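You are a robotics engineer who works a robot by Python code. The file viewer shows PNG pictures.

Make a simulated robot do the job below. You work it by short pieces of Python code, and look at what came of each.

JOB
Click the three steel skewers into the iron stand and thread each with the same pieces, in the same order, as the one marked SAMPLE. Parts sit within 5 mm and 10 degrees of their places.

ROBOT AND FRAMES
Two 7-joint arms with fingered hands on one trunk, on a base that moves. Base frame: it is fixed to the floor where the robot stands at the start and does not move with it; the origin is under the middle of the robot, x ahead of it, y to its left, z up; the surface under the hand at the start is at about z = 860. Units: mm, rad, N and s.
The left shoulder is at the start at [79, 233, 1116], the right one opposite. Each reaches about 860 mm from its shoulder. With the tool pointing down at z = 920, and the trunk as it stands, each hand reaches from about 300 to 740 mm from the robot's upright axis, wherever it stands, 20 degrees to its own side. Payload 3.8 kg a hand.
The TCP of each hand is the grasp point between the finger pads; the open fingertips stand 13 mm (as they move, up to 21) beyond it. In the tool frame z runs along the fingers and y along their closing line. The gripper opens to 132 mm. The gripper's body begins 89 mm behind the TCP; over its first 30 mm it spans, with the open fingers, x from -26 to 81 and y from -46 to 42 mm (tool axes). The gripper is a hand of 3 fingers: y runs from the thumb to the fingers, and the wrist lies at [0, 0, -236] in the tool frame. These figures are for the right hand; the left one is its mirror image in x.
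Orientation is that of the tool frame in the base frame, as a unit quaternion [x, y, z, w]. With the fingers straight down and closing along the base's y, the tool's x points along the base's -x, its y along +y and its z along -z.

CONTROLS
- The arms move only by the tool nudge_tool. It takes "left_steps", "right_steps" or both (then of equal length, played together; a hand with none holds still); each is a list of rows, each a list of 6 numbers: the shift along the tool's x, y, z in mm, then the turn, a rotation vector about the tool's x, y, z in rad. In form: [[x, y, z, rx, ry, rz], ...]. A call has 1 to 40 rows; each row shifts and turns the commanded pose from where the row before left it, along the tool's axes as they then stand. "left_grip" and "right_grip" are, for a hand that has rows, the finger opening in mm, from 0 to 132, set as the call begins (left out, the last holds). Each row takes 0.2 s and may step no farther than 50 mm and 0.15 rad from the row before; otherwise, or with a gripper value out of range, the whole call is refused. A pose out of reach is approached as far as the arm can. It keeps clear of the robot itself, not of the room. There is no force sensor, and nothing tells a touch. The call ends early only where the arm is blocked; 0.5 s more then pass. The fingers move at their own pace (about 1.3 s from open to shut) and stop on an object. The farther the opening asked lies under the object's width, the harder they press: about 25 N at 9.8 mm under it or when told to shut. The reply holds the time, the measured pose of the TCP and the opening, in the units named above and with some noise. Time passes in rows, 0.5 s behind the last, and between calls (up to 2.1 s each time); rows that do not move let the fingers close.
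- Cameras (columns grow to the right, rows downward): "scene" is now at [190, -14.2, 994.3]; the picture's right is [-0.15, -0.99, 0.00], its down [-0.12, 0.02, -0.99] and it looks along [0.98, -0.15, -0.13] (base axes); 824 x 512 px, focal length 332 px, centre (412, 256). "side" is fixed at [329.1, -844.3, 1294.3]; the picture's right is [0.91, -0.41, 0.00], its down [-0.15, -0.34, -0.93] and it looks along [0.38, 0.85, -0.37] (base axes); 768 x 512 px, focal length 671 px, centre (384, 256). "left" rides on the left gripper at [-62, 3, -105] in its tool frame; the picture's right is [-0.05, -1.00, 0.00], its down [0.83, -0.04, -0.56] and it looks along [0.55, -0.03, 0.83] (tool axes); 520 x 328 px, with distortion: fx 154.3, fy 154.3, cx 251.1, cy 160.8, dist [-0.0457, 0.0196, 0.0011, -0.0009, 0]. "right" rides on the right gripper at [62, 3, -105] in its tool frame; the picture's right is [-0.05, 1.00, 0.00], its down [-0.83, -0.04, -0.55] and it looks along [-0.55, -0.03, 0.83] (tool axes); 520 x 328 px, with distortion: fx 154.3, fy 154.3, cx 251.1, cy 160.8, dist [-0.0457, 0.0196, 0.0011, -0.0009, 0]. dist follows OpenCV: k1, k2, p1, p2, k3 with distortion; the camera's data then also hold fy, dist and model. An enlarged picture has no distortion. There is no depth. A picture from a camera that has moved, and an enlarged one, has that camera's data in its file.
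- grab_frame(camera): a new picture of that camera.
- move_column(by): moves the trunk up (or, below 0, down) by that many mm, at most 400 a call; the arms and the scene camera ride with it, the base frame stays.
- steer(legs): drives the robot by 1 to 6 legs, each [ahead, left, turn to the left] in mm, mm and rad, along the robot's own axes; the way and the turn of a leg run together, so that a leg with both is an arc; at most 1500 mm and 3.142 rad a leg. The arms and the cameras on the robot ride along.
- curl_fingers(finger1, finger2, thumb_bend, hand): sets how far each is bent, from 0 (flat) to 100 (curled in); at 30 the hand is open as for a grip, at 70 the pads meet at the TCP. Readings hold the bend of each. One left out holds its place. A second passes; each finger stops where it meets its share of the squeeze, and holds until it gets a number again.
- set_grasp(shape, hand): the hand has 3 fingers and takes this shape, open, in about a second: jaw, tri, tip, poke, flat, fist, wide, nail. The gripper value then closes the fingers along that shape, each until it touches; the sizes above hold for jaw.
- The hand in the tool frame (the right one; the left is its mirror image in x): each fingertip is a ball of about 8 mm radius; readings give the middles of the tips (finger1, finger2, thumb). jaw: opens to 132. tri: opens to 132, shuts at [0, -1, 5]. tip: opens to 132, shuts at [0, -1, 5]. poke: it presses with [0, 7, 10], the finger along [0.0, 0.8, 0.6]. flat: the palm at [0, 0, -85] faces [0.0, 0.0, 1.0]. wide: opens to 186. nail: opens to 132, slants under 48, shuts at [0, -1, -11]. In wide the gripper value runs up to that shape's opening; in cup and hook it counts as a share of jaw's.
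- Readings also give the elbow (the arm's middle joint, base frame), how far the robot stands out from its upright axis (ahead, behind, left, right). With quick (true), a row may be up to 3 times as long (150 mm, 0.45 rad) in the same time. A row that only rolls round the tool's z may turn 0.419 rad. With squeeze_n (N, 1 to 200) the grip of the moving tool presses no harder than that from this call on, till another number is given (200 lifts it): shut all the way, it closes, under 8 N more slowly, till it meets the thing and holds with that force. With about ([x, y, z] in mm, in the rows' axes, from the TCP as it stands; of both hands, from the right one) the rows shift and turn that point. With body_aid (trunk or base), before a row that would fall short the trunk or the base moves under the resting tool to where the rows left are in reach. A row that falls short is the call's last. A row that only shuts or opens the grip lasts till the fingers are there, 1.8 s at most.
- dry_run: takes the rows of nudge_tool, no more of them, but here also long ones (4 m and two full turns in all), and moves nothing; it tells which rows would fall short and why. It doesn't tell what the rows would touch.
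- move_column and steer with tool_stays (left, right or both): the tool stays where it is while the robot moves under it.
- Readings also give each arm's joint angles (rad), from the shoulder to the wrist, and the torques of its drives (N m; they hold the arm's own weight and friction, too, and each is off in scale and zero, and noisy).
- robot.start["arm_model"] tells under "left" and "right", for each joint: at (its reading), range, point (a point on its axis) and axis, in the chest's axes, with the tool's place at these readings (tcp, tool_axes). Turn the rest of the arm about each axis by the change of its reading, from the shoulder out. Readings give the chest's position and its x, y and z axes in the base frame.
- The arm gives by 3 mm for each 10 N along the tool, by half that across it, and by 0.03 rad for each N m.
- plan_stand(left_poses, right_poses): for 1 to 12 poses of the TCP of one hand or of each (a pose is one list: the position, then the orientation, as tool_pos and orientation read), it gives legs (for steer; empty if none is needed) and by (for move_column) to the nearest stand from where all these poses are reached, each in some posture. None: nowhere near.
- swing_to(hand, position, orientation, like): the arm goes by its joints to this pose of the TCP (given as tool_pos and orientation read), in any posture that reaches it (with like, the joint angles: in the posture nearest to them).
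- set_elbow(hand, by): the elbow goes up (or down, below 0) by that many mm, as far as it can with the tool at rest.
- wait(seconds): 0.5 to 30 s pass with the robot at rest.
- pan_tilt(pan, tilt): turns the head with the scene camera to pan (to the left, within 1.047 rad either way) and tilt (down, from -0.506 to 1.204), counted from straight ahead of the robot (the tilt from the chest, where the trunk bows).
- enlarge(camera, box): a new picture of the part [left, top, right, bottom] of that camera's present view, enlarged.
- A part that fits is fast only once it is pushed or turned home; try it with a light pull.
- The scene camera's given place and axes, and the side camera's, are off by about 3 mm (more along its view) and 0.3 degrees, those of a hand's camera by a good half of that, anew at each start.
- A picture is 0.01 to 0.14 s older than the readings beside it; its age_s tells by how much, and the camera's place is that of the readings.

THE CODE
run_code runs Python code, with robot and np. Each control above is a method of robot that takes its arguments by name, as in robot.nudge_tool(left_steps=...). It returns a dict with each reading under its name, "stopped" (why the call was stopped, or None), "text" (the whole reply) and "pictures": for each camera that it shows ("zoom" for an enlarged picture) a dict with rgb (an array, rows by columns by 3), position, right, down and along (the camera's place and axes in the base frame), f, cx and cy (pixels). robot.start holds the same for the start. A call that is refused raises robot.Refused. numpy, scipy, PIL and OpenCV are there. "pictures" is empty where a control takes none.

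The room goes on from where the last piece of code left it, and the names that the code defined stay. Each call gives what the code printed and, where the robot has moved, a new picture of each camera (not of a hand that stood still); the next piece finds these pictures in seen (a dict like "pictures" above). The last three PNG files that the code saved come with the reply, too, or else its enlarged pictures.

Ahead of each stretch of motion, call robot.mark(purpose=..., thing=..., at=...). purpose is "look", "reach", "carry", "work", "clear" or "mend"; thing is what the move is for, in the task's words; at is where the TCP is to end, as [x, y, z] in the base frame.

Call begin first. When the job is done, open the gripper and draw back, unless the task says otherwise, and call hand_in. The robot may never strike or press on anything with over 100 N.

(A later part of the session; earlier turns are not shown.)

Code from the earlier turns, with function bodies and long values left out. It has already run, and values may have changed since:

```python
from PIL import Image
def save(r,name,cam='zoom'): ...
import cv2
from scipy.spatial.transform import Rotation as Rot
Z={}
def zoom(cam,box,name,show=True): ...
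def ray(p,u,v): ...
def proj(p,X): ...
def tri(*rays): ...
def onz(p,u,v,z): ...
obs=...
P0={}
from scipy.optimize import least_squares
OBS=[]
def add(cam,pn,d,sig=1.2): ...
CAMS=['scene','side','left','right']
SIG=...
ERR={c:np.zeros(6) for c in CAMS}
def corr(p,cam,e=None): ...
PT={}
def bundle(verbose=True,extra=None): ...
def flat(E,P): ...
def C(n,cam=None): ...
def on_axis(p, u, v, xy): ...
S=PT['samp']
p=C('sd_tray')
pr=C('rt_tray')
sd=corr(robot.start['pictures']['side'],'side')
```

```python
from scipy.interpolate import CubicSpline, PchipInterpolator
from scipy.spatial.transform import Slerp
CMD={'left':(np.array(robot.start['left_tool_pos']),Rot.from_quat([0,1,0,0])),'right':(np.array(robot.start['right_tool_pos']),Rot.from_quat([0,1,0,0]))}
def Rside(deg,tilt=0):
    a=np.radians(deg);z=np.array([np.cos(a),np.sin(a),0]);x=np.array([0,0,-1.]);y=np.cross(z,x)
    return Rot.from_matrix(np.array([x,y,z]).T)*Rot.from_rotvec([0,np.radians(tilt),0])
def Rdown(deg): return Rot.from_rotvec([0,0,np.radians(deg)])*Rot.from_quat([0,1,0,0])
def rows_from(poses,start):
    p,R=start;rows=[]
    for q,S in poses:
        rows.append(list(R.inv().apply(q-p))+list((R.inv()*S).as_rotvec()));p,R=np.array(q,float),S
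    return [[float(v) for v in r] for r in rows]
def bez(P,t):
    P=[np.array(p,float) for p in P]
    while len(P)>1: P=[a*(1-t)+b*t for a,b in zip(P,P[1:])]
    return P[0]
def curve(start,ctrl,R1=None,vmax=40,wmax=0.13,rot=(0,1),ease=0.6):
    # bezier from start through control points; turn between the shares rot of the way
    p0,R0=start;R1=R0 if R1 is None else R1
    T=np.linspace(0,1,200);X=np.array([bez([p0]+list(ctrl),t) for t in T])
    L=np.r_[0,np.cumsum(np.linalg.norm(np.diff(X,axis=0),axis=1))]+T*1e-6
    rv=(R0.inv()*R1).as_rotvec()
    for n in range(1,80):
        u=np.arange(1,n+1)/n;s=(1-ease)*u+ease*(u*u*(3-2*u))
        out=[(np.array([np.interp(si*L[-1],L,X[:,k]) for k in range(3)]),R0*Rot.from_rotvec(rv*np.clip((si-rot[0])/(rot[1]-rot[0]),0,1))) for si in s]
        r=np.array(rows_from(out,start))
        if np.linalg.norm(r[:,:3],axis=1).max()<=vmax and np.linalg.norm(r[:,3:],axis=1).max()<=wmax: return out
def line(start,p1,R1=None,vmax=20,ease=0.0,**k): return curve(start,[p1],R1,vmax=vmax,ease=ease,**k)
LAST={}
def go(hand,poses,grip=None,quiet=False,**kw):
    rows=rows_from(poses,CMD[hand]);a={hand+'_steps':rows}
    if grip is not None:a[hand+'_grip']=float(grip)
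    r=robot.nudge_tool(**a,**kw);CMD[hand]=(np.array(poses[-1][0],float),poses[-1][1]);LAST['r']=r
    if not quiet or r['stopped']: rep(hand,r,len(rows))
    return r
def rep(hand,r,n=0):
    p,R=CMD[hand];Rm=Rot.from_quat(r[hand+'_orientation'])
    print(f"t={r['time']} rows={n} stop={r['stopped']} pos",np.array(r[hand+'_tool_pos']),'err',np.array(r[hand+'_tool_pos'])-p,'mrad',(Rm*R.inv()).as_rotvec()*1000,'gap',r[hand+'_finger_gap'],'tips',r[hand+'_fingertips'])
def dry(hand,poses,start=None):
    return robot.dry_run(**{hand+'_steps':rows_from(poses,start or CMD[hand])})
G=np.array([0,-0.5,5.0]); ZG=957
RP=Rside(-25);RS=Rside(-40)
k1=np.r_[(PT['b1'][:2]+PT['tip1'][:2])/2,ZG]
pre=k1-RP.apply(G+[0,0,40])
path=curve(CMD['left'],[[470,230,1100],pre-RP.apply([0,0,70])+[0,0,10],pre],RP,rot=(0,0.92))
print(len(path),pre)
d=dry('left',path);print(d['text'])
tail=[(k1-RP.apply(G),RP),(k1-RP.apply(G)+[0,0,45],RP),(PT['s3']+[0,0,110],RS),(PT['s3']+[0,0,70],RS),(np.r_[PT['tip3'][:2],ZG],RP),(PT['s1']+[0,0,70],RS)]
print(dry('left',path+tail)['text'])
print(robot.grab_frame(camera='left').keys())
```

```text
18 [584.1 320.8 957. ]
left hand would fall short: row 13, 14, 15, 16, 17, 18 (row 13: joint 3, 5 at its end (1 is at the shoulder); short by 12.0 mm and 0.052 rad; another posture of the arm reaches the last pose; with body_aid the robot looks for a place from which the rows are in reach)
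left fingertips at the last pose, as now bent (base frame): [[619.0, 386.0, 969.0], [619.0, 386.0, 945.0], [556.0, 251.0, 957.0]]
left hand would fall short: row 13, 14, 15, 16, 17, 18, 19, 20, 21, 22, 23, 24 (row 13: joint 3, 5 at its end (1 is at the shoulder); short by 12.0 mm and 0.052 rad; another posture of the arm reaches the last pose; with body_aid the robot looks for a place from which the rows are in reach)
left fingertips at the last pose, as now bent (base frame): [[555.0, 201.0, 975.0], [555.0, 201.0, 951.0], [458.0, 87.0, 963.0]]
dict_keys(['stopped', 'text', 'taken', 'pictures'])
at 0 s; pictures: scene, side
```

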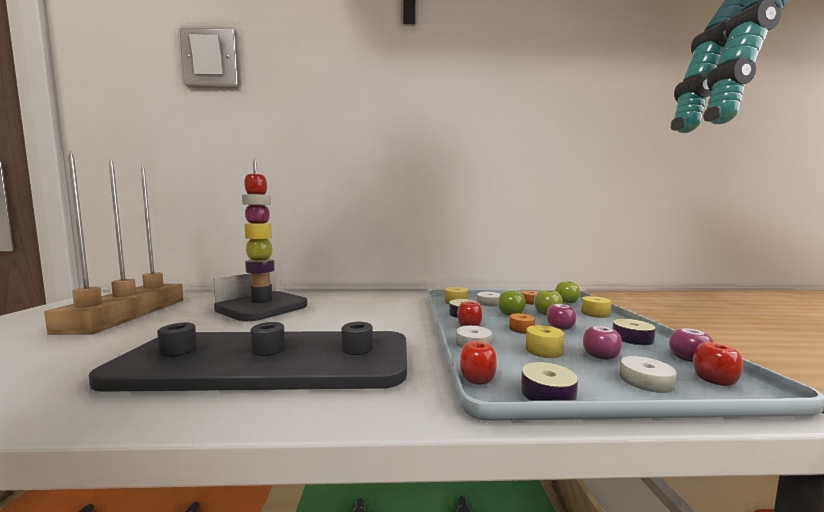

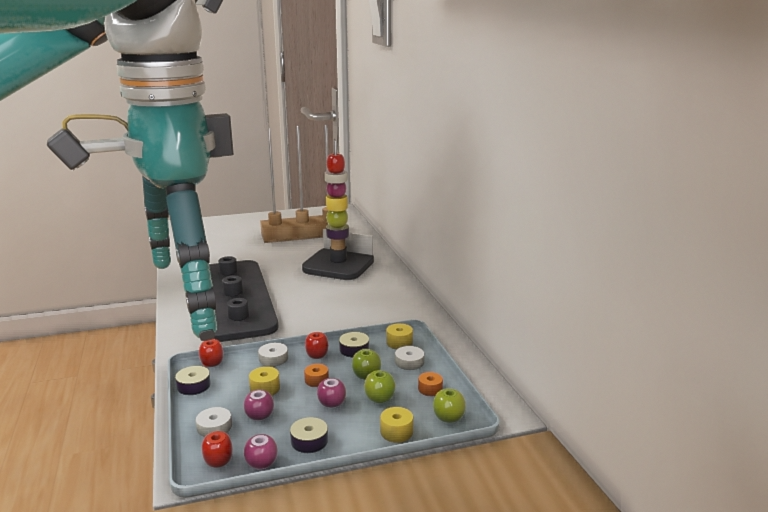

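```python
AM=robot.start['arm_model']
CH={'p':np.array(robot.start['chest position']),'R':np.array(robot.start['chest axes']).T}
def fk(hand,q,full=False):
    m=AM[hand];R=np.eye(3);t=np.zeros(3);pts=[];axs=[]
    for i in range(7):
        a=np.array(m['axis'][i]);a=a/np.linalg.norm(a);c=np.array(m['point'][i])
        pts.append(R@c+t);axs.append(R@a)
        Ri=Rot.from_rotvec(a*(q[i]-m['at'][i])).as_matrix()
        t=R@(c-Ri@c)+t;R=R@Ri
    p=CH['R']@(R@np.array(m['tcp'])+t)+CH['p'];Rt=CH['R']@R@np.array(m['tool_axes']).T
    if full: return p,Rt,np.array([CH['R']@x+CH['p'] for x in pts]),np.array([CH['R']@x for x in axs])
    return p,Rt
print(fk('left',robot.start['left_joint angles'],True)[:3])
def ik(hand,p,R,q0,w=0.02):
    rg=np.array(AM[hand]['range']);Rm=R.as_matrix()
    def f(q):
        a,B=fk(hand,q);return np.r_[(a-p)/100,Rot.from_matrix(B@Rm.T).as_rotvec(),w*0.05*(q-q0)]
    s=least_squares(f,np.clip(q0,rg[:,0]+.011,rg[:,1]-.011),bounds=(rg[:,0]+.01,rg[:,1]-.01))
    return s.x,np.linalg.norm(s.fun[:6])
rng=np.random.default_rng(0);rg=np.array(AM['left']['range'])
np.set_printoptions(precision=2)
for nm,(p,R) in dict(pre=(pre,RP),s3=(PT['s3']+[0,0,70],RS)).items():
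    sol=[]
    for i in range(40):
        q,e=ik('left',p,R,rng.uniform(rg[:,0],rg[:,1]))
        if e<2e-3: sol.append(q)
    print(nm)
    for q in sorted(sol,key=lambda q:q[2]): print(q,fk('left',q,True)[2][3].round())
```

```text
(array([ 434.4,   69.3, 1154.6]), array([[-1., -0.,  0.],
       [-0.,  1.,  0.],
       [-0.,  0., -1.]]), array([[  52. ,  173.2, 1092.7],
       [  79. ,  232.2, 1116.3],
       [ 161.1,  267.4, 1153.4],
       [ 358.2,  323.2, 1252.7],
       [ 399.6,  248.9, 1304.7],
       [ 434.3,   69.1, 1390.9],
       [ 434.3,   69.2, 1335.9]]))
pre
[ 2.07  1.67 -2.39  2.03  1.84  0.88  1.34] [ 202.  525. 1181.]
[ 1.63  1.74 -1.86  2.04 -1.32 -0.76 -1.85] [ 180.  539. 1156.]
[ 1.42  1.74 -1.62  2.05 -1.32 -0.71 -1.86] [ 173.  543. 1146.]
[ 1.39  1.74 -1.59  2.05 -1.31 -0.71 -1.87] [ 173.  543. 1145.]
[ 1.16  1.74 -1.32  2.04  1.83  0.67  1.26] [ 165.  547. 1135.]
[ 1.09  1.73 -1.25  2.04  1.83  0.65  1.25] [ 163.  548. 1131.]
[ 1.01  1.73 -1.15  2.04 -1.31 -0.63 -1.9 ] [ 160.  549. 1127.]
[ 0.9   1.72 -1.02  2.04 -1.31 -0.61 -1.91] [ 156.  551. 1121.]
[ 0.84  1.71 -0.96  2.04  1.83  0.59  1.23] [ 154.  552. 1117.]
[ 0.58  1.64 -0.63  2.02  1.83  0.5   1.18] [ 140.  556. 1092.]
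[ 0.29  1.24 -0.05  2.01  2.44  0.08  0.3 ] [ 97. 542. 975.]
[ 0.29  1.23 -0.04  2.01 -0.56 -0.07 -2.99] [ 96. 540. 972.]
[ 0.29  1.21 -0.03  2.01 -0.27 -0.06  2.99] [ 95. 538. 966.]
[ 0.29  1.21 -0.03  2.01 -0.27 -0.06  2.99] [ 95. 538. 966.]
[ 0.29  1.21 -0.03  2.01 -0.27 -0.06  2.99] [ 95. 538. 966.]
[ 0.29  1.18 -0.    2.01 -2.85  0.06 -0.73] [ 93. 535. 958.]
[ 0.29  1.18 -0.    2.01 -2.85  0.06 -0.73] [ 93. 535. 958.]
[ 0.29  1.18 -0.    2.01 -2.85  0.06 -0.73] [ 93. 535. 958.]
[ 0.29  1.13  0.03  2.01  0.84 -0.09  1.83] [ 91. 529. 945.]
[ 0.34  0.79  0.24  2.01 -1.83  0.43 -2.  ] [ 90. 469. 863.]
[ 0.37  0.69  0.31  2.01 -1.84  0.54 -2.06] [ 95. 444. 841.]
[ 0.54  0.32  0.57  2.02 -1.94  0.96 -2.26] [135. 340. 791.]
[ 0.56  0.28  0.6   2.02  1.19 -1.    0.86] [140. 329. 789.]
[ 0.73  0.07  0.82  2.03 -2.05  1.27 -2.41] [183. 258. 790.]
[-1.14  2.16  0.87  1.91 -1.27 -0.84 -1.76] [ 189.  519. 1174.]
[ 0.77  0.03  0.87  2.03 -2.07  1.33 -2.44] [193. 244. 794.]
[ 0.89 -0.05  1.01  2.04  1.01 -1.46  0.62] [218. 212. 807.]
[ 0.89 -0.05  1.01  2.04  1.01 -1.46  0.62] [218. 211. 807.]
[ 0.92 -0.07  1.05  2.04  0.99 -1.49  0.6 ] [225. 204. 811.]
[ 1.01 -0.11  1.15  2.04  0.94 -1.58  0.54] [243. 184. 825.]
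[ 1.04 -0.13  1.18  2.04  0.92 -1.6   0.52] [248. 179. 830.]
[ 1.52 -0.18  1.74  2.05 -2.54  1.95 -2.99] [330. 126. 931.]
s3
[ 2.22  0.8  -2.32  2.38 -0.61 -1.48 -2.31] [ 383.  316. 1192.]
[ 2.21  0.81 -2.31  2.38 -0.61 -1.47 -2.32] [ 383.  318. 1190.]
[ 2.06  0.91 -2.15  2.39  2.51  1.37  0.67] [ 376.  357. 1156.]
[ 2.04  0.93 -2.12  2.39 -0.64 -1.35 -2.49] [ 375.  362. 1151.]
[ 2.01  0.94 -2.09  2.39 -0.64 -1.33 -2.51] [ 373.  368. 1144.]
[ 1.92  0.98 -1.99  2.39  2.5   1.28  0.55] [ 367.  384. 1124.]
[ 1.91  0.98 -1.98  2.39  2.5   1.28  0.55] [ 366.  385. 1123.]
[ 1.4   1.03 -1.41  2.4  -0.57 -1.02 -2.99] [ 319.  434. 1015.]
[ 1.4   1.03 -1.41  2.4  -0.57 -1.02 -2.99] [ 319.  434. 1015.]
[ 1.4   1.03 -1.41  2.4  -0.57 -1.02 -2.99] [ 319.  434. 1015.]
[ 1.3   1.02 -1.29  2.4   2.6   0.97  0.06] [307. 438. 991.]
[ 1.11  0.95 -1.08  2.39  2.68  0.89 -0.14] [280. 438. 946.]
[ 1.1   0.95 -1.07  2.39 -0.46 -0.88  2.99] [279. 438. 944.]
[ 1.1   0.95 -1.07  2.39  2.68  0.88 -0.15] [279. 438. 944.]
[ 0.86  0.79 -0.8   2.38  2.85  0.78 -0.5 ] [234. 419. 879.]
[ 0.73  0.65 -0.65  2.38 -0.14 -0.73  2.35] [201. 393. 840.]
[ 0.72  0.63 -0.63  2.38 -0.11 -0.73  2.31] [196. 388. 835.]
[ 0.72  0.63 -0.63  2.38 -0.11 -0.73  2.31] [196. 388. 834.]
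[ 0.69  0.59 -0.6   2.37 -0.07 -0.73  2.24] [189. 381. 827.]
[ 0.57  0.37 -0.45  2.37  0.15 -0.74  1.83] [146. 327. 790.]
[ 0.57  0.36 -0.44  2.37  0.16 -0.74  1.81] [144. 323. 788.]
[ 0.51  0.2  -0.36  2.36 -2.85  0.78 -1.58] [118. 281. 775.]
[ 0.51  0.2  -0.36  2.36 -2.85  0.78 -1.58] [118. 281. 775.]
[ 0.51  0.2  -0.36  2.36 -2.85  0.78 -1.58] [118. 281. 775.]
[ 0.43 -0.04 -0.24  2.36  0.44 -0.87  1.21] [ 86. 211. 770.]
[ 0.43 -0.05 -0.24  2.36  0.44 -0.88  1.2 ] [ 85. 208. 770.]
[ 0.43 -0.06 -0.23  2.36  0.45 -0.88  1.19] [ 84. 205. 770.]
[ 0.42 -0.11 -0.21  2.36  0.47 -0.91  1.12] [ 78. 189. 772.]
[ 0.4  -0.21 -0.17  2.36  0.51 -0.96  1.01] [ 69. 161. 777.]
[ 0.38 -0.31 -0.12  2.35  0.53 -1.01  0.89] [ 62. 131. 787.]
[ 0.37 -0.39 -0.09  2.35  0.55 -1.06  0.8 ] [ 57. 108. 796.]
[ 0.37 -0.39 -0.09  2.35  0.55 -1.06  0.8 ] [ 57. 108. 796.]
[ 0.37 -0.39 -0.09  2.35  0.55 -1.06  0.8 ] [ 57. 108. 796.]
at 0 s; pictures: none, as the robot has not moved
```

```python
q0=np.array(robot.start['left_joint angles'])
for seed in ([1.63,1.74,-1.86,2.04,-1.32,-0.76,-1.85],[1.1,1.73,-1.25,2.04,-1.31,-0.65,-1.9],[1.16,1.74,-1.32,2.04,1.83,0.67,1.26]):
    q1,e=ik('left',pre,RP,np.array(seed));print(q1,e)
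    poses=[]
    for s in np.linspace(0,1,25)[1:]:
        p,R,J,A=fk('left',q0+(q1-q0)*s,True);poses.append((p,Rot.from_matrix(R)))
        if round(s*24)%3==0: print('  ',p.round(),R[:,2],(-R[:,0]),'elbow',J[3].round())
    print(dry('left',poses+tail)['text'][:400])
```

```text
[ 1.63  1.74 -1.86  2.04 -1.32 -0.76 -1.85] 7.957274770207154e-09
   [ 477.   50. 1106.] [ 0.03 -0.23 -0.97] [ 1.   -0.07  0.05] elbow [ 354.  359. 1231.]
   [ 522.   45. 1064.] [ 0.12 -0.42 -0.9 ] [ 0.98 -0.11  0.18] elbow [ 344.  394. 1210.]
   [ 563.   55. 1028.] [ 0.24 -0.57 -0.79] [ 0.93 -0.11  0.36] elbow [ 327.  427. 1191.]
   [596.  82. 999.] [ 0.38 -0.66 -0.65] [ 0.83 -0.07  0.55] elbow [ 306.  457. 1176.]
   [618. 124. 976.] [ 0.53 -0.68 -0.5 ] [ 0.68 -0.01  0.73] elbow [ 279.  484. 1164.]
   [624. 180. 961.] [ 0.68 -0.65 -0.34] [0.48 0.05 0.88] elbow [ 249.  507. 1156.]
   [614. 247. 954.] [ 0.81 -0.56 -0.17] [0.24 0.06 0.97] elbow [ 215.  525. 1153.]
   [584. 321. 957.] [ 0.91 -0.42 -0.  ] [-0. -0.  1.] elbow [ 180.  539. 1156.]
every row is in reach
left fingertips at the last pose, as now bent (base frame): [[555.0, 201.0, 975.0], [555.0, 201.0, 951.0], [458.0, 87.0, 963.0]]
[ 1.1   1.74 -1.25  2.04 -1.31 -0.65 -1.89] 2.5183799909902794e-08
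   [ 475.   51. 1103.] [ 0.   -0.27 -0.96] [ 1.   -0.08  0.03] elbow [ 358.  364. 1215.]
   [ 517.   45. 1062.] [ 0.07 -0.49 -0.87] [ 0.98 -0.11  0.15] elbow [ 347.  403. 1180.]
   [ 557.   56. 1027.] [ 0.2  -0.65 -0.74] [ 0.94 -0.08  0.32] elbow [ 327.  439. 1152.]
   [591.  85. 999.] [ 0.36 -0.72 -0.59] [ 0.85 -0.    0.52] elbow [ 299.  472. 1130.]
   [613. 131. 976.] [ 0.53 -0.73 -0.44] [0.7  0.08 0.71] elbow [ 267.  499. 1117.]
   [621. 189. 961.] [ 0.69 -0.66 -0.29] [0.49 0.13 0.86] elbow [ 231.  522. 1113.]
   [611. 254. 954.] [ 0.82 -0.56 -0.14] [0.24 0.11 0.96] elbow [ 196.  538. 1118.]
   [584. 321. 957.] [ 0.91 -0.42 -0.  ] [-0. -0.  1.] elbow [ 163.  548. 1132.]
every row is in reach
left fingertips at the last pose, as now bent (base frame): [[555.0, 201.0, 975.0], [555.0, 201.0, 951.0], [459.0, 87.0, 963.0]]
[ 1.16  1.74 -1.32  2.04  1.83  0.66  1.26] 1.1846695975622748e-08
   [ 380.   67. 1120.] [-0.4  -0.19 -0.9 ] [ 0.89  0.13 -0.43] elbow [ 357.  364. 1217.]
   [ 336.   64. 1127.] [-0.69 -0.4  -0.6 ] [ 0.55  0.23 -0.8 ] elbow [ 347.  402. 1184.]
   [ 327.   63. 1163.] [-0.78 -0.61 -0.17] [ 0.01  0.26 -0.97] elbow [ 327.  438. 1156.]
   [ 365.   74. 1199.] [-0.6  -0.76  0.25] [-0.56  0.18 -0.81] elbow [ 300.  470. 1135.]
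   [ 439.  105. 1206.] [-0.21 -0.83  0.52] [-0.94  0.03 -0.33] elbow [ 268.  498. 1122.]
   [ 523.  160. 1164.] [ 0.27 -0.78  0.57] [-0.95 -0.12  0.29] elbow [ 234.  520. 1118.]
   [ 581.  236. 1074.] [ 0.69 -0.63  0.36] [-0.57 -0.16  0.81] elbow [ 198.  536. 1122.]
   [584. 321. 957.] [ 0.91 -0.42 -0.  ] [-0. -0.  1.] elbow [ 165.  547. 1135.]
every row is in reach
left fingertips at the last pose, as now bent (base frame): [[555.0, 201.0, 976.0], [555.0, 201.0, 952.0], [458.0, 87.0, 964.0]]
at 0 s; pictures: scene, side
```

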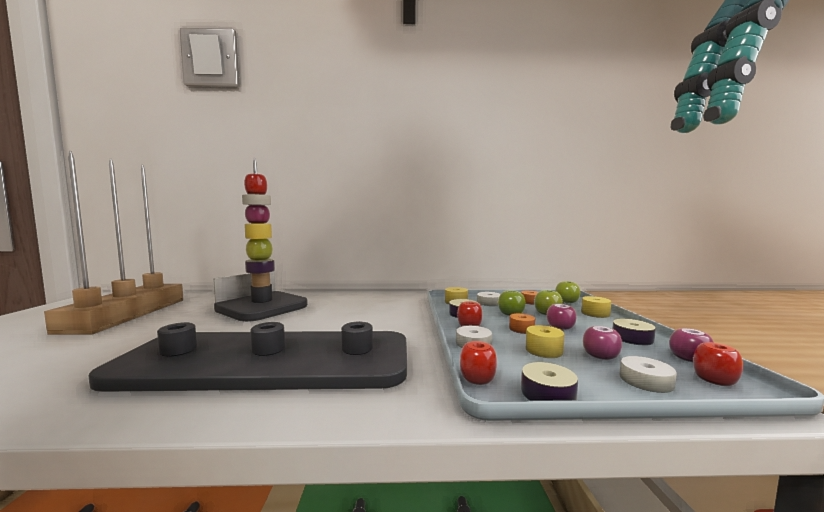

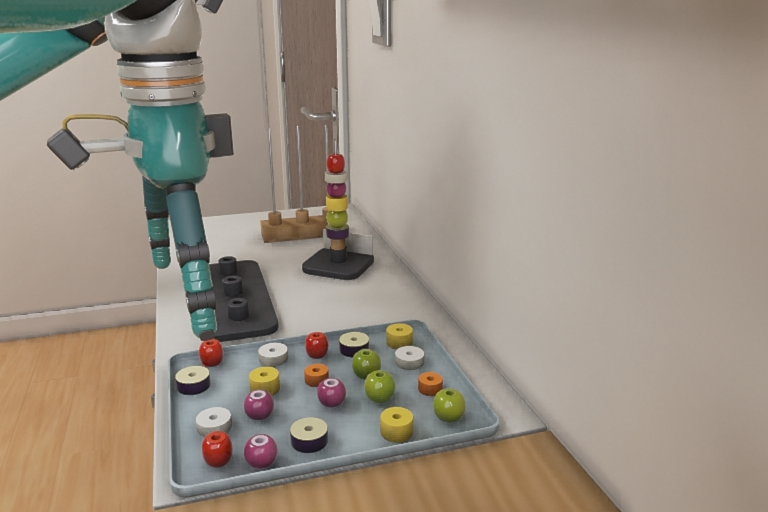

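```python
RP=Rside(-35);RS=Rside(-40)
pre=k1-RP.apply(G+[0,0,40])
q1,e=ik('left',pre,RP,np.array([1.4,1.7,-1.6,2.04,-1.32,-0.76,-1.85]));print(q1,e)
tail=[(k1-RP.apply(G),RP),(k1-RP.apply(G)+[0,0,45],RP),(PT['s3']+[0,0,110],RS),(PT['s3']+[0,0,60],RS),(np.r_[PT['tip2'][:2],ZG],RP),(PT['s2']+[0,0,60],RS),(np.r_[PT['tip3'][:2],ZG],RP),(PT['s1']+[0,0,60],RS)]
def mk(ctrl,n=20,lead=1.0):
    out=[]
    for u in np.arange(1,n+1)/n:
        s=0.4*u+0.6*u*u*(3-2*u)
        R=Rot.from_matrix(fk('left',q0+(q1-q0)*min(1,s*lead))[1])
        out.append((bez([CMD['left'][0]]+ctrl,s),R))
    out[-1]=(pre,RP);return out
for ctrl in ([[500,110,1090],pre-RP.apply([0,0,70])+[0,0,10],pre],[[540,80,1080],[540,300,975],pre]):
    path=mk(ctrl);r=np.array(rows_from(path,CMD['left']))
    print(np.linalg.norm(r[:,:3],axis=1).max(),np.linalg.norm(r[:,3:],axis=1).max())
    print(np.array([p for p,R in path[1::2]]).round().tolist())
    print(dry('left',path+tail)['text'][:300])
```

```text
[ 1.44  1.73 -1.65  1.88 -1.77 -0.7  -1.41] 2.3684801093622095e-06
31.349194699113298 0.12336789332370765
[[445.0, 78.0, 1143.0], [460.0, 98.0, 1124.0], [478.0, 132.0, 1098.0], [496.0, 178.0, 1067.0], [514.0, 229.0, 1035.0], [532.0, 275.0, 1006.0], [549.0, 310.0, 983.0], [565.0, 328.0, 968.0], [579.0, 332.0, 960.0], [588.0, 328.0, 957.0]]
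left hand would fall short: row 14, 15, 16, 17, 18, 19, 20, 21, 22, 23, 24, 25, 26, 27, 28 (row 14: joint 7 at its end (1 is at the shoulder); short by 9.0 mm and 0.052 rad; another posture of the arm reaches the last pose; with body_aid the robot looks for a place from which the rows are in reach)

28.625937829778447 0.12336789332370765
[[451.0, 73.0, 1141.0], [474.0, 85.0, 1121.0], [496.0, 110.0, 1095.0], [516.0, 147.0, 1065.0], [533.0, 192.0, 1035.0], [547.0, 238.0, 1007.0], [559.0, 277.0, 985.0], [570.0, 305.0, 970.0], [580.0, 321.0, 961.0], [588.0, 328.0, 957.0]]
every row is in reach
left fingertips at the last pose, as now bent (base frame): [[555.0, 201.0, 966.0], [555.0, 201.0, 942.0], [458.0, 88.0, 954.0]]
at 0 s; pictures: scene, side
```

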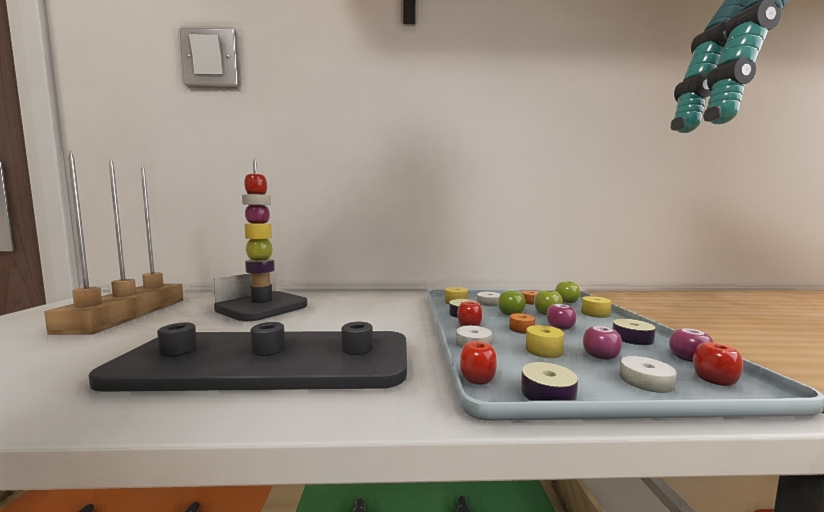

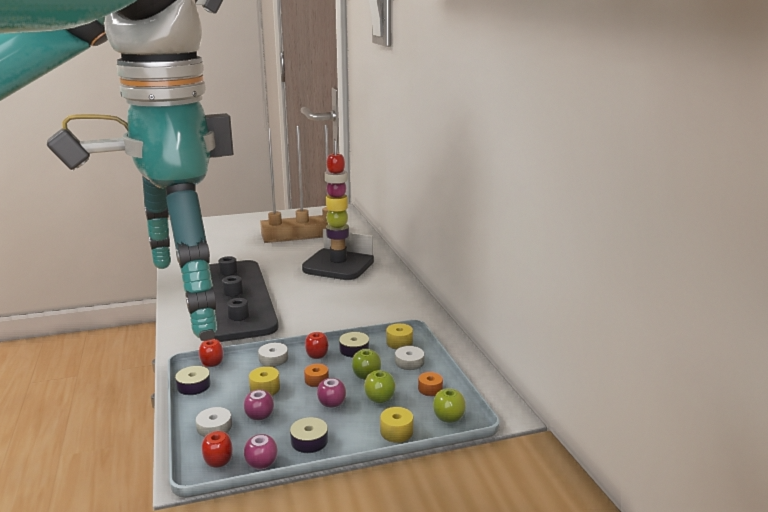

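```python
robot.mark(purpose='reach',thing='first steel skewer',at=[float(v) for v in k1-RP.apply(G)])
r=go('left',path,grip=30)
print(r['left_joint angles'],r['left_elbow'],r['chest position'],r['left_bend'])
zoom('left',[150,60,350,260],'lf_a');zoom('scene',[0,130,220,345],'sc_a');zoom('side',[200,110,380,260],'sd_a')
```

```text
t=4.8 rows=20 stop=None pos [587.  327.1 957.1] err [-1.11 -0.48  0.1 ] mrad [ 0.5  -3.12 -2.67] gap 29.3 tips [[-12.1, 22.6, 5.5], [11.7, 23.1, 5.9], [-0.1, -23.9, 3.6]]
[0.347, 1.031, 0.138, 1.841, -0.981, 0.393, -2.67] [103.6, 514.4, 921.2] [33.7, -0.7, 1100.6] [61.0, 61.0, 61.0]
at 5 s; pictures: scene, left, side, lf_a.png, sc_a.png, sd_a.png
```

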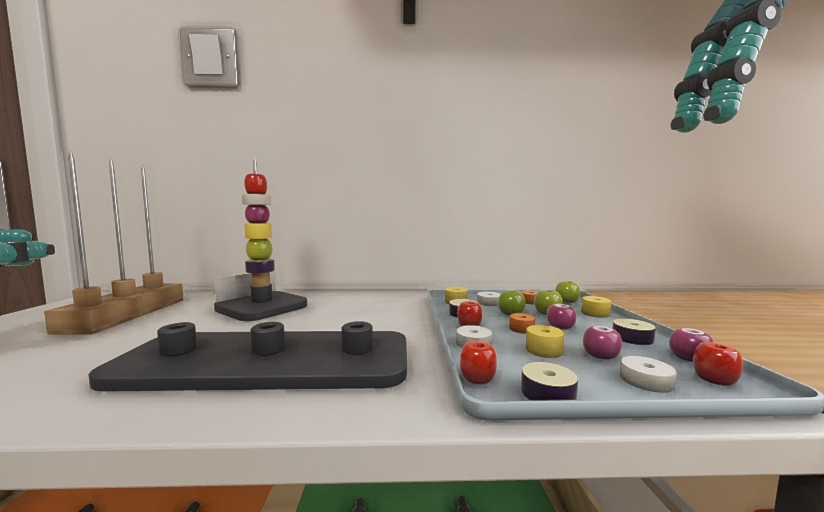

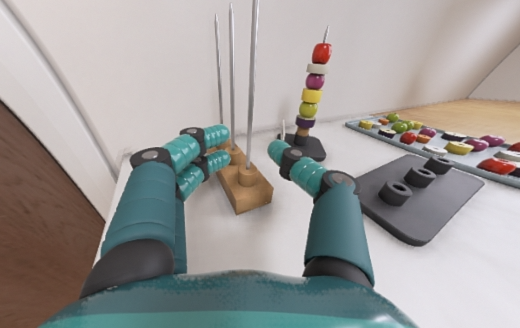

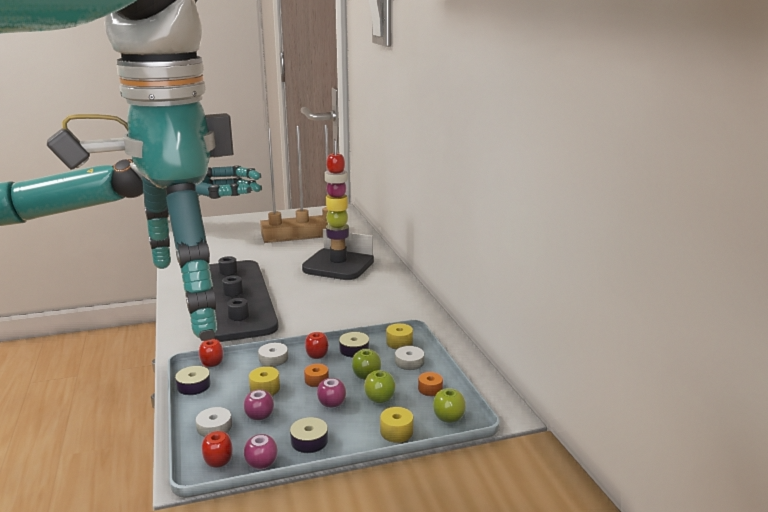

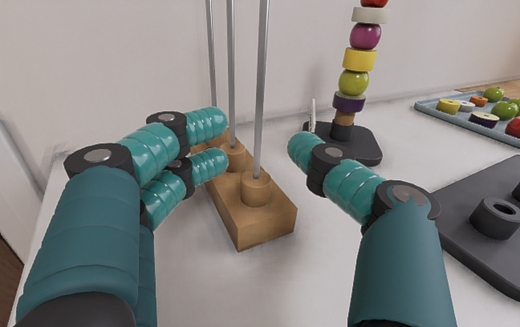

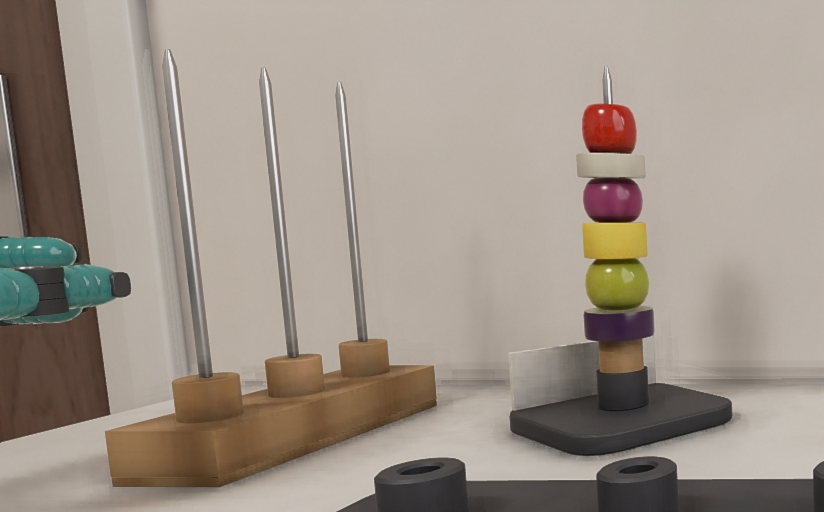

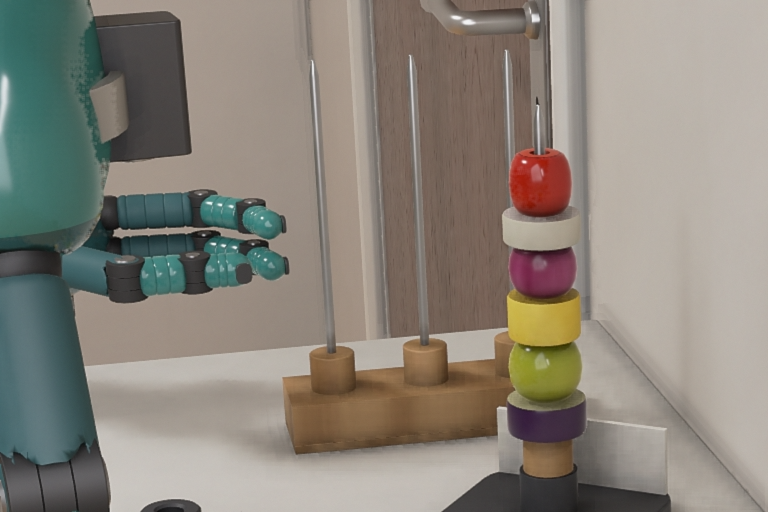

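```python
def overlay(name,pts,cam=None,out=None,scale=1):
    p=C(name,cam);im=p['rgb'].copy()
    if scale!=1: im=cv2.resize(im,None,fx=scale,fy=scale,interpolation=cv2.INTER_CUBIC)
    for n,X in pts.items():
        if (np.array(X)-p['position'])@p['along']<=0: continue
        u,v=proj(p,X)
        if 0<=u<p['rgb'].shape[1] and 0<=v<p['rgb'].shape[0]:
            c=(int(round(u*scale-0.5)),int(round(v*scale-0.5)))
            cv2.drawMarker(im,c,(0,255,0),cv2.MARKER_CROSS,7,1);cv2.putText(im,n,(c[0]+6,c[1]-6),0,0.35,(0,0,255),1)
            print(name,n,np.array([u,v]).round(1),end='; ')
    print();Image.fromarray(im).save((out or name)+'.png')
def tips(hand,r):
    R=Rot.from_quat(r[hand+'_orientation']);p=np.array(r[hand+'_tool_pos'])
    return {n:p+R.apply(t) for n,t in zip(['f1','f2','th'],r[hand+'_fingertips'])}
zoom('left',[190,110,310,200],'lf_b',0);zoom('left',[370,145,470,210],'lf_c',0);zoom('left',[200,0,350,90],'lf_d',0)
for n in('lf_b','lf_c','lf_d'): overlay(n,{**PT,**tips('left',r)},scale=1.5)
```

```text
lf_b b1 [252.1 218.8]; lf_b b2 [199.3 150.3]; lf_b f1 [159.2  97. ]; lf_b f2 [162.5 185.6]; lf_b th [362.5 157.7]; 
lf_c W1 [336.6  20.6]; lf_c Y1 [463.7   0.9]; lf_c s1 [156.  221.1]; lf_c s2 [280.9 141.3]; lf_c s3 [376.1  82.2]; 
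lf_d samp [440.2  96.4]; lf_d tip2 [99.9 33.4]; lf_d tip3 [54.1 67.6];
at 5 s; pictures: lf_b.png, lf_c.png, lf_d.png
```

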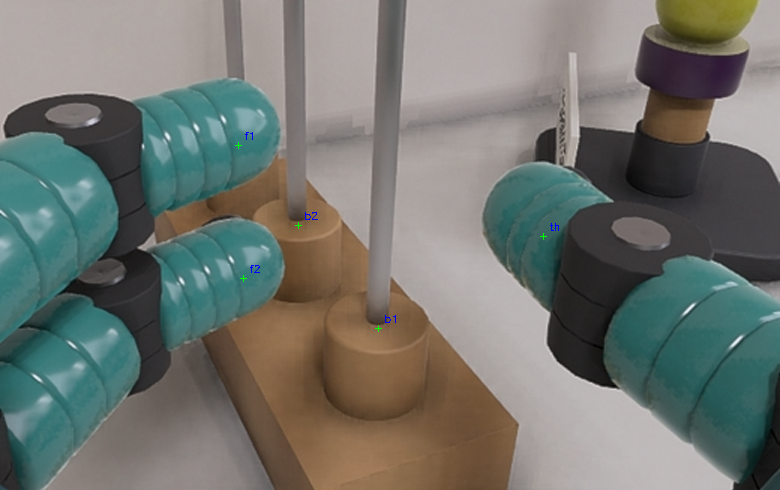

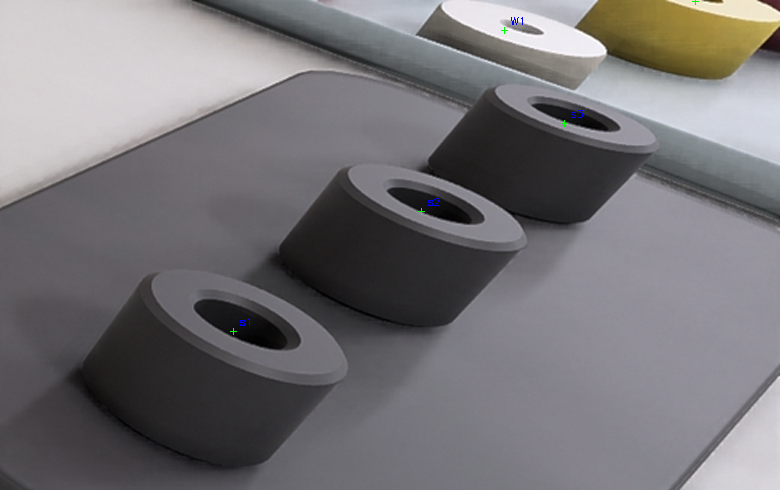

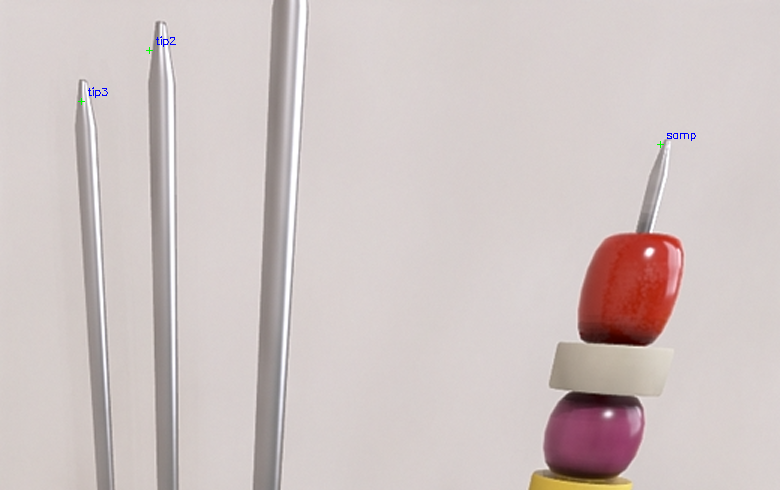

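```python
def add15(cam,pn,d,sig=1.5,s=1.5): add(cam,pn,{n:((u+.5)/s,(v+.5)/s) for n,(u,v) in d.items()},sig)
add15('left','lf_b',dict(b1=(377,320),b2=(296,217)))
add15('left','lf_c',dict(s1=(247,324),s2=(437,205),s3=(575,116),W1=(521,26)),2)
add15('left','lf_d',dict(tip2=(160,21),tip3=(83,80),samp=(667,140)),2)
add('scene','sc_a',dict(tip1=(168,50),tip2=(264,68),tip3=(339,82),samp=(606,66),b1=(206,376),b2=(293,357),s1=(421,469),s2=(637,467)))
add('side','sd_a',dict(tip1=(312,60),tip2=(411,55),tip3=(506,50),samp=(537,97),b1=(332,351),b2=(425,344)))
s=bundle(extra=flat)
for n in ['s1','s2','s3','b1','b2','tip1','tip2','tip3','samp','A1','G3']: print(n,PT[n])
```

```text
rms 0.5908780403826196
   sd_tray W1 [-4.2  -0.65]
   sd_sk samp [0.14 3.14]
   sd_a samp [1.27 3.91]
scene [ 1.36  0.62 -2.43] [ 4.29  0.1  -2.66]
side [0.31 1.61 1.01] [-1.77 -2.27  4.02]
left [ 0.69  1.96 -1.87] [-0.62 -0.15  0.26]
right [ 1.76 -0.96 -1.19] [-1.99  2.09 -2.39]
s1 [502.48 147.8  894.4 ]
s2 [492.74  68.35 894.32]
s3 [482.85 -11.09 894.2 ]
b1 [623.02 302.64 908.06]
b2 [672.76 295.3  907.78]
tip1 [ 623.08  302.17 1063.99]
tip2 [ 673.13  295.16 1064.08]
tip3 [ 722.36  287.52 1063.98]
samp [ 680.57  125.72 1072.05]
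A1 [ 398.51 -149.13  880.3 ]
G3 [ 637.16 -322.97  895.15]
at 5 s; pictures: none, as the robot has not moved
```

```python
G=np.array([0,-0.5,5.5])
k1=np.r_[(PT['b1'][:2]+PT['tip1'][:2])/2,ZG]
tgt=k1-RP.apply(G)+[0.6,0.3,0]
robot.mark(purpose='reach',thing='first steel skewer',at=[float(v) for v in tgt])
r=go('left',line(CMD['left'],tgt,vmax=16,ease=0.5))
zoom('left',[190,100,310,200],'lf_e',0);overlay('lf_e',{**PT,**tips('left',r),'g':k1},scale=1.5)
r=go('left',[CMD['left']],grip=0)
print(r['left_bend'])
zoom('left',[190,100,310,200],'lf_f',0);overlay('lf_f',{**PT,**tips('left',r),'g':k1},scale=1.5)
zoom('side',[230,110,350,250],'sd_b',0);overlay('sd_b',{**PT,**tips('left',r),'g':k1})
```

```text
t=5.8 rows=3 stop=None pos [618.9 306.8 957.1] err [-0.53  0.53  0.1 ] mrad [ 0.43  1.35 -0.89] gap 29.3 tips [[-12.1, 22.6, 5.5], [11.7, 23.1, 5.9], [-0.1, -23.9, 3.6]]
lf_e b1 [252.2 292.8]; lf_e b2 [196.  208.3]; lf_e f1 [164.6 106.4]; lf_e f2 [168.1 188.3]; lf_e th [349.2 162.2]; lf_e g [260.4 154.4]; 
t=7.3 rows=1 stop=None pos [618.7 306.5 957.3] err [-0.73  0.23  0.3 ] mrad [ 0.    0.   -4.02] gap 0.0 tips [[-11.5, 3.8, 4.0], [12.1, 4.2, 4.1], [0.6, -5.7, 2.0]]
[72.0, 72.0, 72.0]
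lf_f b1 [251.4 293. ]; lf_f b2 [195.3 208.5]; lf_f f1 [242.3 114.7]; lf_f f2 [238.4 196. ]; lf_f th [278.4 164.3]; lf_f g [259.3 154.8]; 
sd_b b1 [328.3 376.3]; sd_b b2 [428.3 367.9]; sd_b samp [549.3 108.1]; sd_b tip1 [307.2  64.5]; sd_b tip2 [412.8  58.1]; sd_b tip3 [514.9  52.6]; sd_b f1 [319.9 255.8]; sd_b f2 [323.5 301.8]; sd_b th [311.  284.7]; sd_b g [321.9 281.8];
at 8 s; pictures: scene, left, side, lf_e.png, lf_f.png, sd_b.png
```

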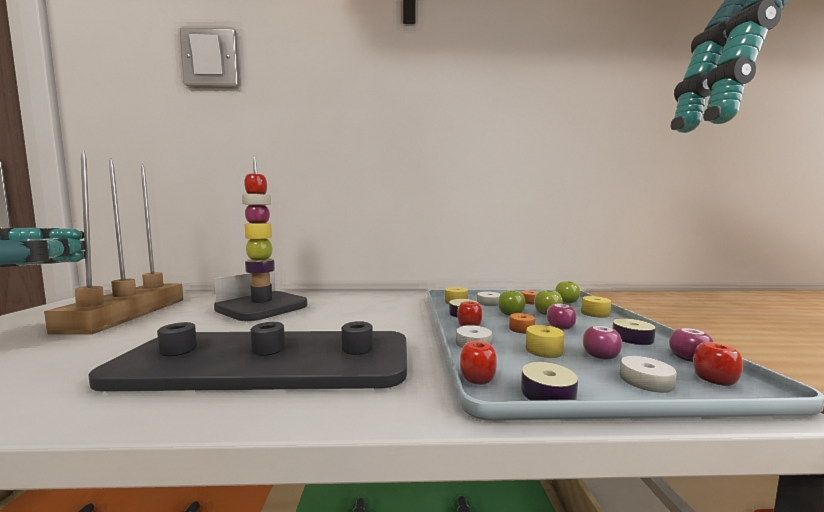

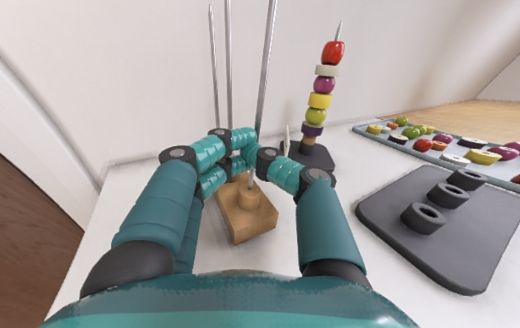

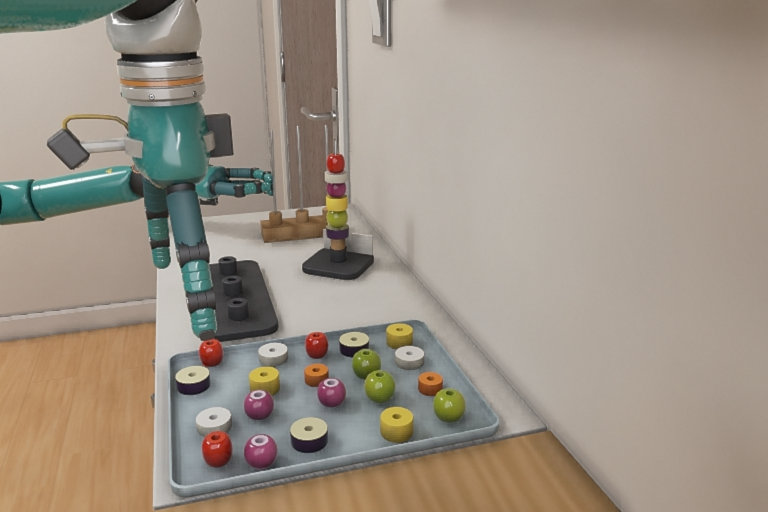

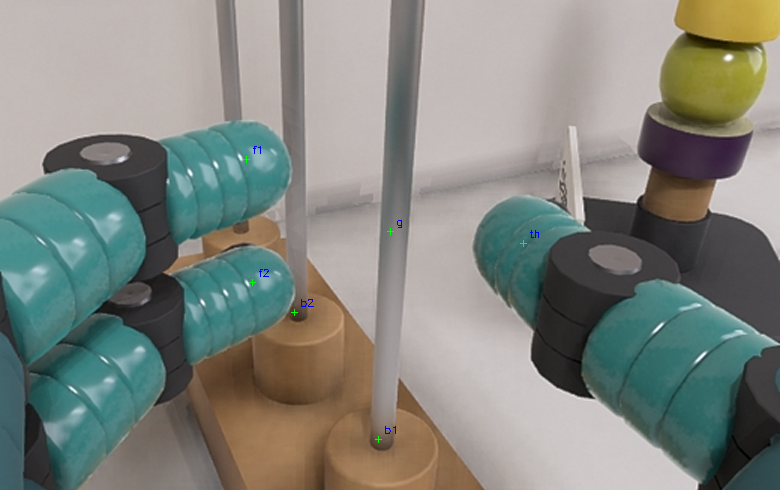

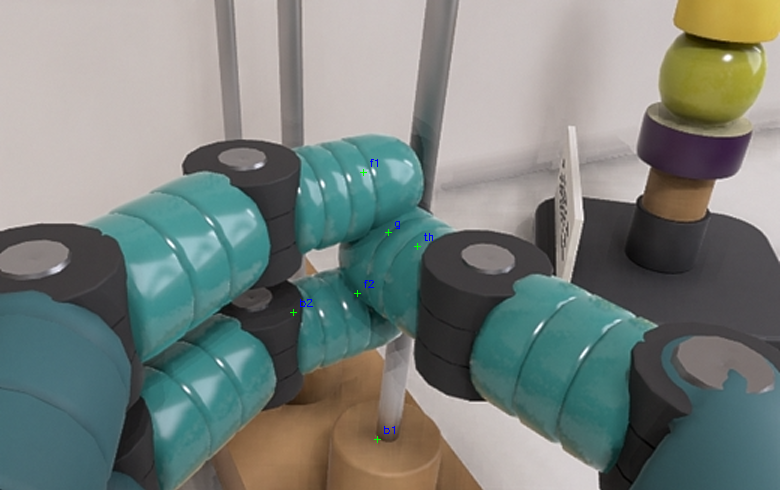

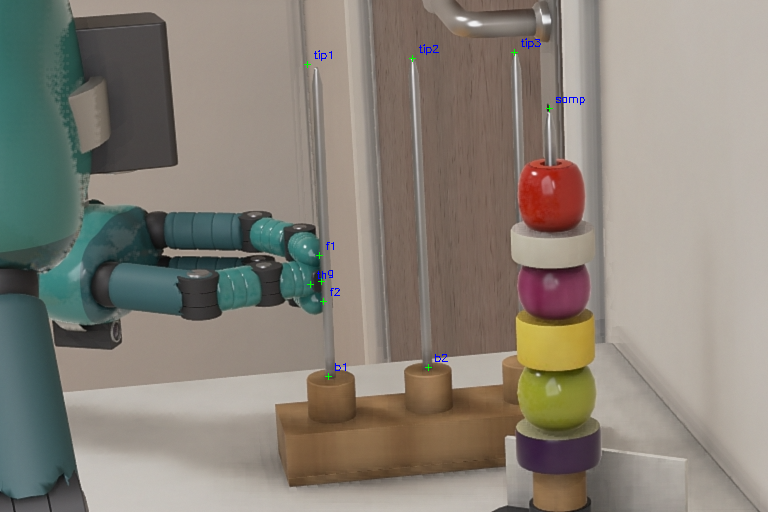

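```python
zoom('scene',[40,205,130,280],'sc_c',0);overlay('sc_c',{**tips('left',r),'g':k1})
zoom('side',[225,150,310,215],'sd_c',0);overlay('sd_c',{**tips('left',r),'g':k1})
zoom('scene',[650,50,790,145],'sc_d',0);overlay('sc_d',tips('right',r))
print(r['text'])
```

```text
sc_c f1 [353.8 213.6]; sc_c f2 [370.2 352.5]; sc_c th [372.2 288.7]; sc_c g [389.8 283.7]; 
sd_c f1 [423.1 236.1]; sd_c f2 [431.  335.1]; sd_c th [404.  298.3]; sd_c g [427.6 292. ]; 
sc_d f1 [419.2 332. ]; sc_d f2 [224.5 388.4]; 
time: 7.3
left_tool_pos: [618.7, 306.5, 957.3]
left_orientation: [0.214, 0.674, -0.214, 0.674]
left_finger_gap: 0.0
left_shape: jaw
left_bend: [72.0, 72.0, 72.0]
left_fingertips: [[-11.5, 3.8, 4.0], [12.1, 4.2, 4.1], [0.6, -5.7, 2.0]]
left_joint angles: [0.478, 1.044, 0.014, 1.784, -1.025, 0.34, -2.625]
left_joint torques: [7.09, 11.17, 8.44, 3.96, 0.11, -0.66, -0.02]
left_elbow: [137.4, 512.3, 923.6]
right_tool_pos: [388.3, -318.1, 1064.6]
right_orientation: [-0.001, 1.0, 0.0, 0.0]
right_finger_gap: 132.0
right_shape: jaw
right_bend: [30.0, 30.0, 30.0]
right_fingertips: [[11.9, 74.0, 4.6], [-11.7, 74.4, 4.8], [0.1, -74.5, 4.1]]
right_joint angles: [0.185, 2.231, 0.564, 1.937, 2.239, -1.562, -0.89]
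right_joint torques: [4.45, 7.4, 4.94, -2.48, 0.02, -0.01, 0.0]
right_elbow: [141.1, -486.7, 1284.7]
left joints allow a turn about the tool's z of: [0.524, -6.283]
trunk travel left (down, up): [-400.0, 82.0]
robot x, y, heading: [-0.8, 1.9, -0.001]
stands out: [635.0, 280.0, 585.0, 567.0]
chest position: [33.7, -0.7, 1100.6]
chest axes: [[0.9147, 0.0, -0.4042], [0.0, 1.0, 0.0], [0.4042, 0.0, 0.9147]]
head pan, tilt: [-0.154, 0.126]
at 8 s; pictures: sc_c.png, sd_c.png, sc_d.png
```

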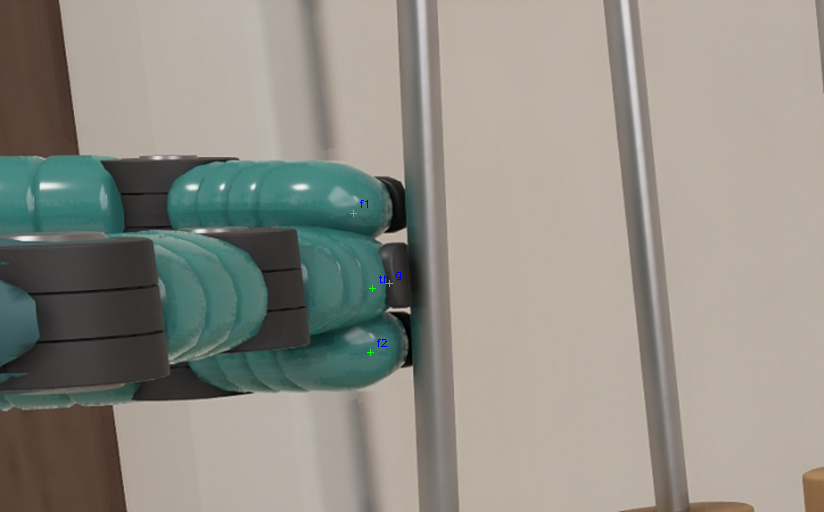

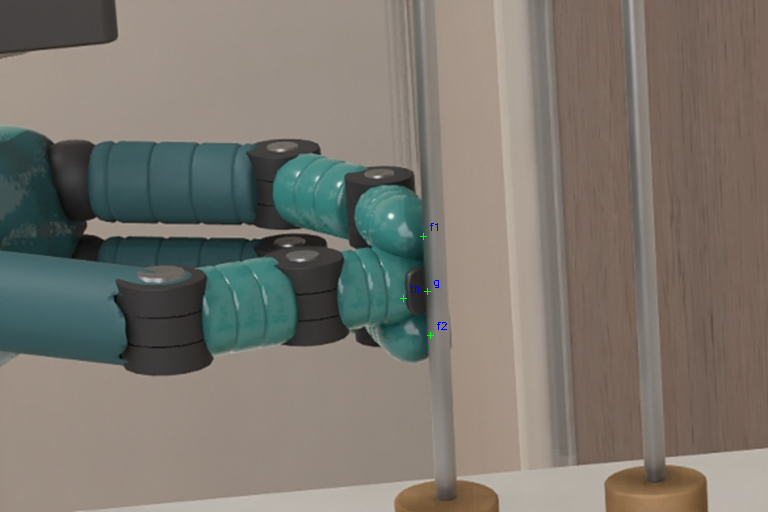

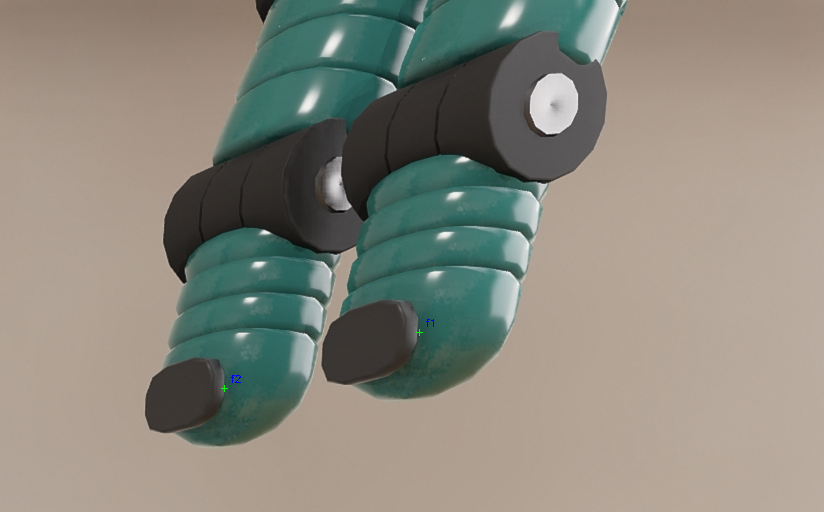

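```python
def ball(p,X,rad):
    d=np.array(X)-p['position'];d/=np.linalg.norm(d);a=np.cross(d,[0,0.01,1]);a/=np.linalg.norm(a);b=np.cross(d,a)
    return np.array([proj(p,X+rad*(np.cos(t)*a+np.sin(t)*b)) for t in np.linspace(0,2*np.pi,40)])
def drawballs(name,T,box,scale,rad=7.5):
    p=C(name);l,t,rr,b=box;im=cv2.resize(p['rgb'][t:b,l:rr],None,fx=scale,fy=scale,interpolation=cv2.INTER_CUBIC)
    for X in T.values():
        q=(ball(p,X,rad)-[l,t])*scale-0.5
        for u,v in q: cv2.circle(im,(int(round(u)),int(round(v))),1,(255,0,0),-1)
    Image.fromarray(im).save(name+'_b.png')
rpre={'left_orientation':(Rot.from_rotvec([.0005,-.0031,-.0027])*RP).as_quat(),'left_tool_pos':[587,327.1,957.1],'left_fingertips':[[-12.1,22.6,5.5],[11.7,23.1,5.9],[-0.1,-23.9,3.6]]}
drawballs('sd_a',tips('left',rpre),(170,170,350,310),5)
drawballs('sd_c',tips('left',r),(290,130,520,390),3)
drawballs('sc_c',tips('left',r),(150,130,480,420),2.5)
```

```text
at 8 s; pictures: sd_a_b.png, sd_c_b.png, sc_c_b.png
```

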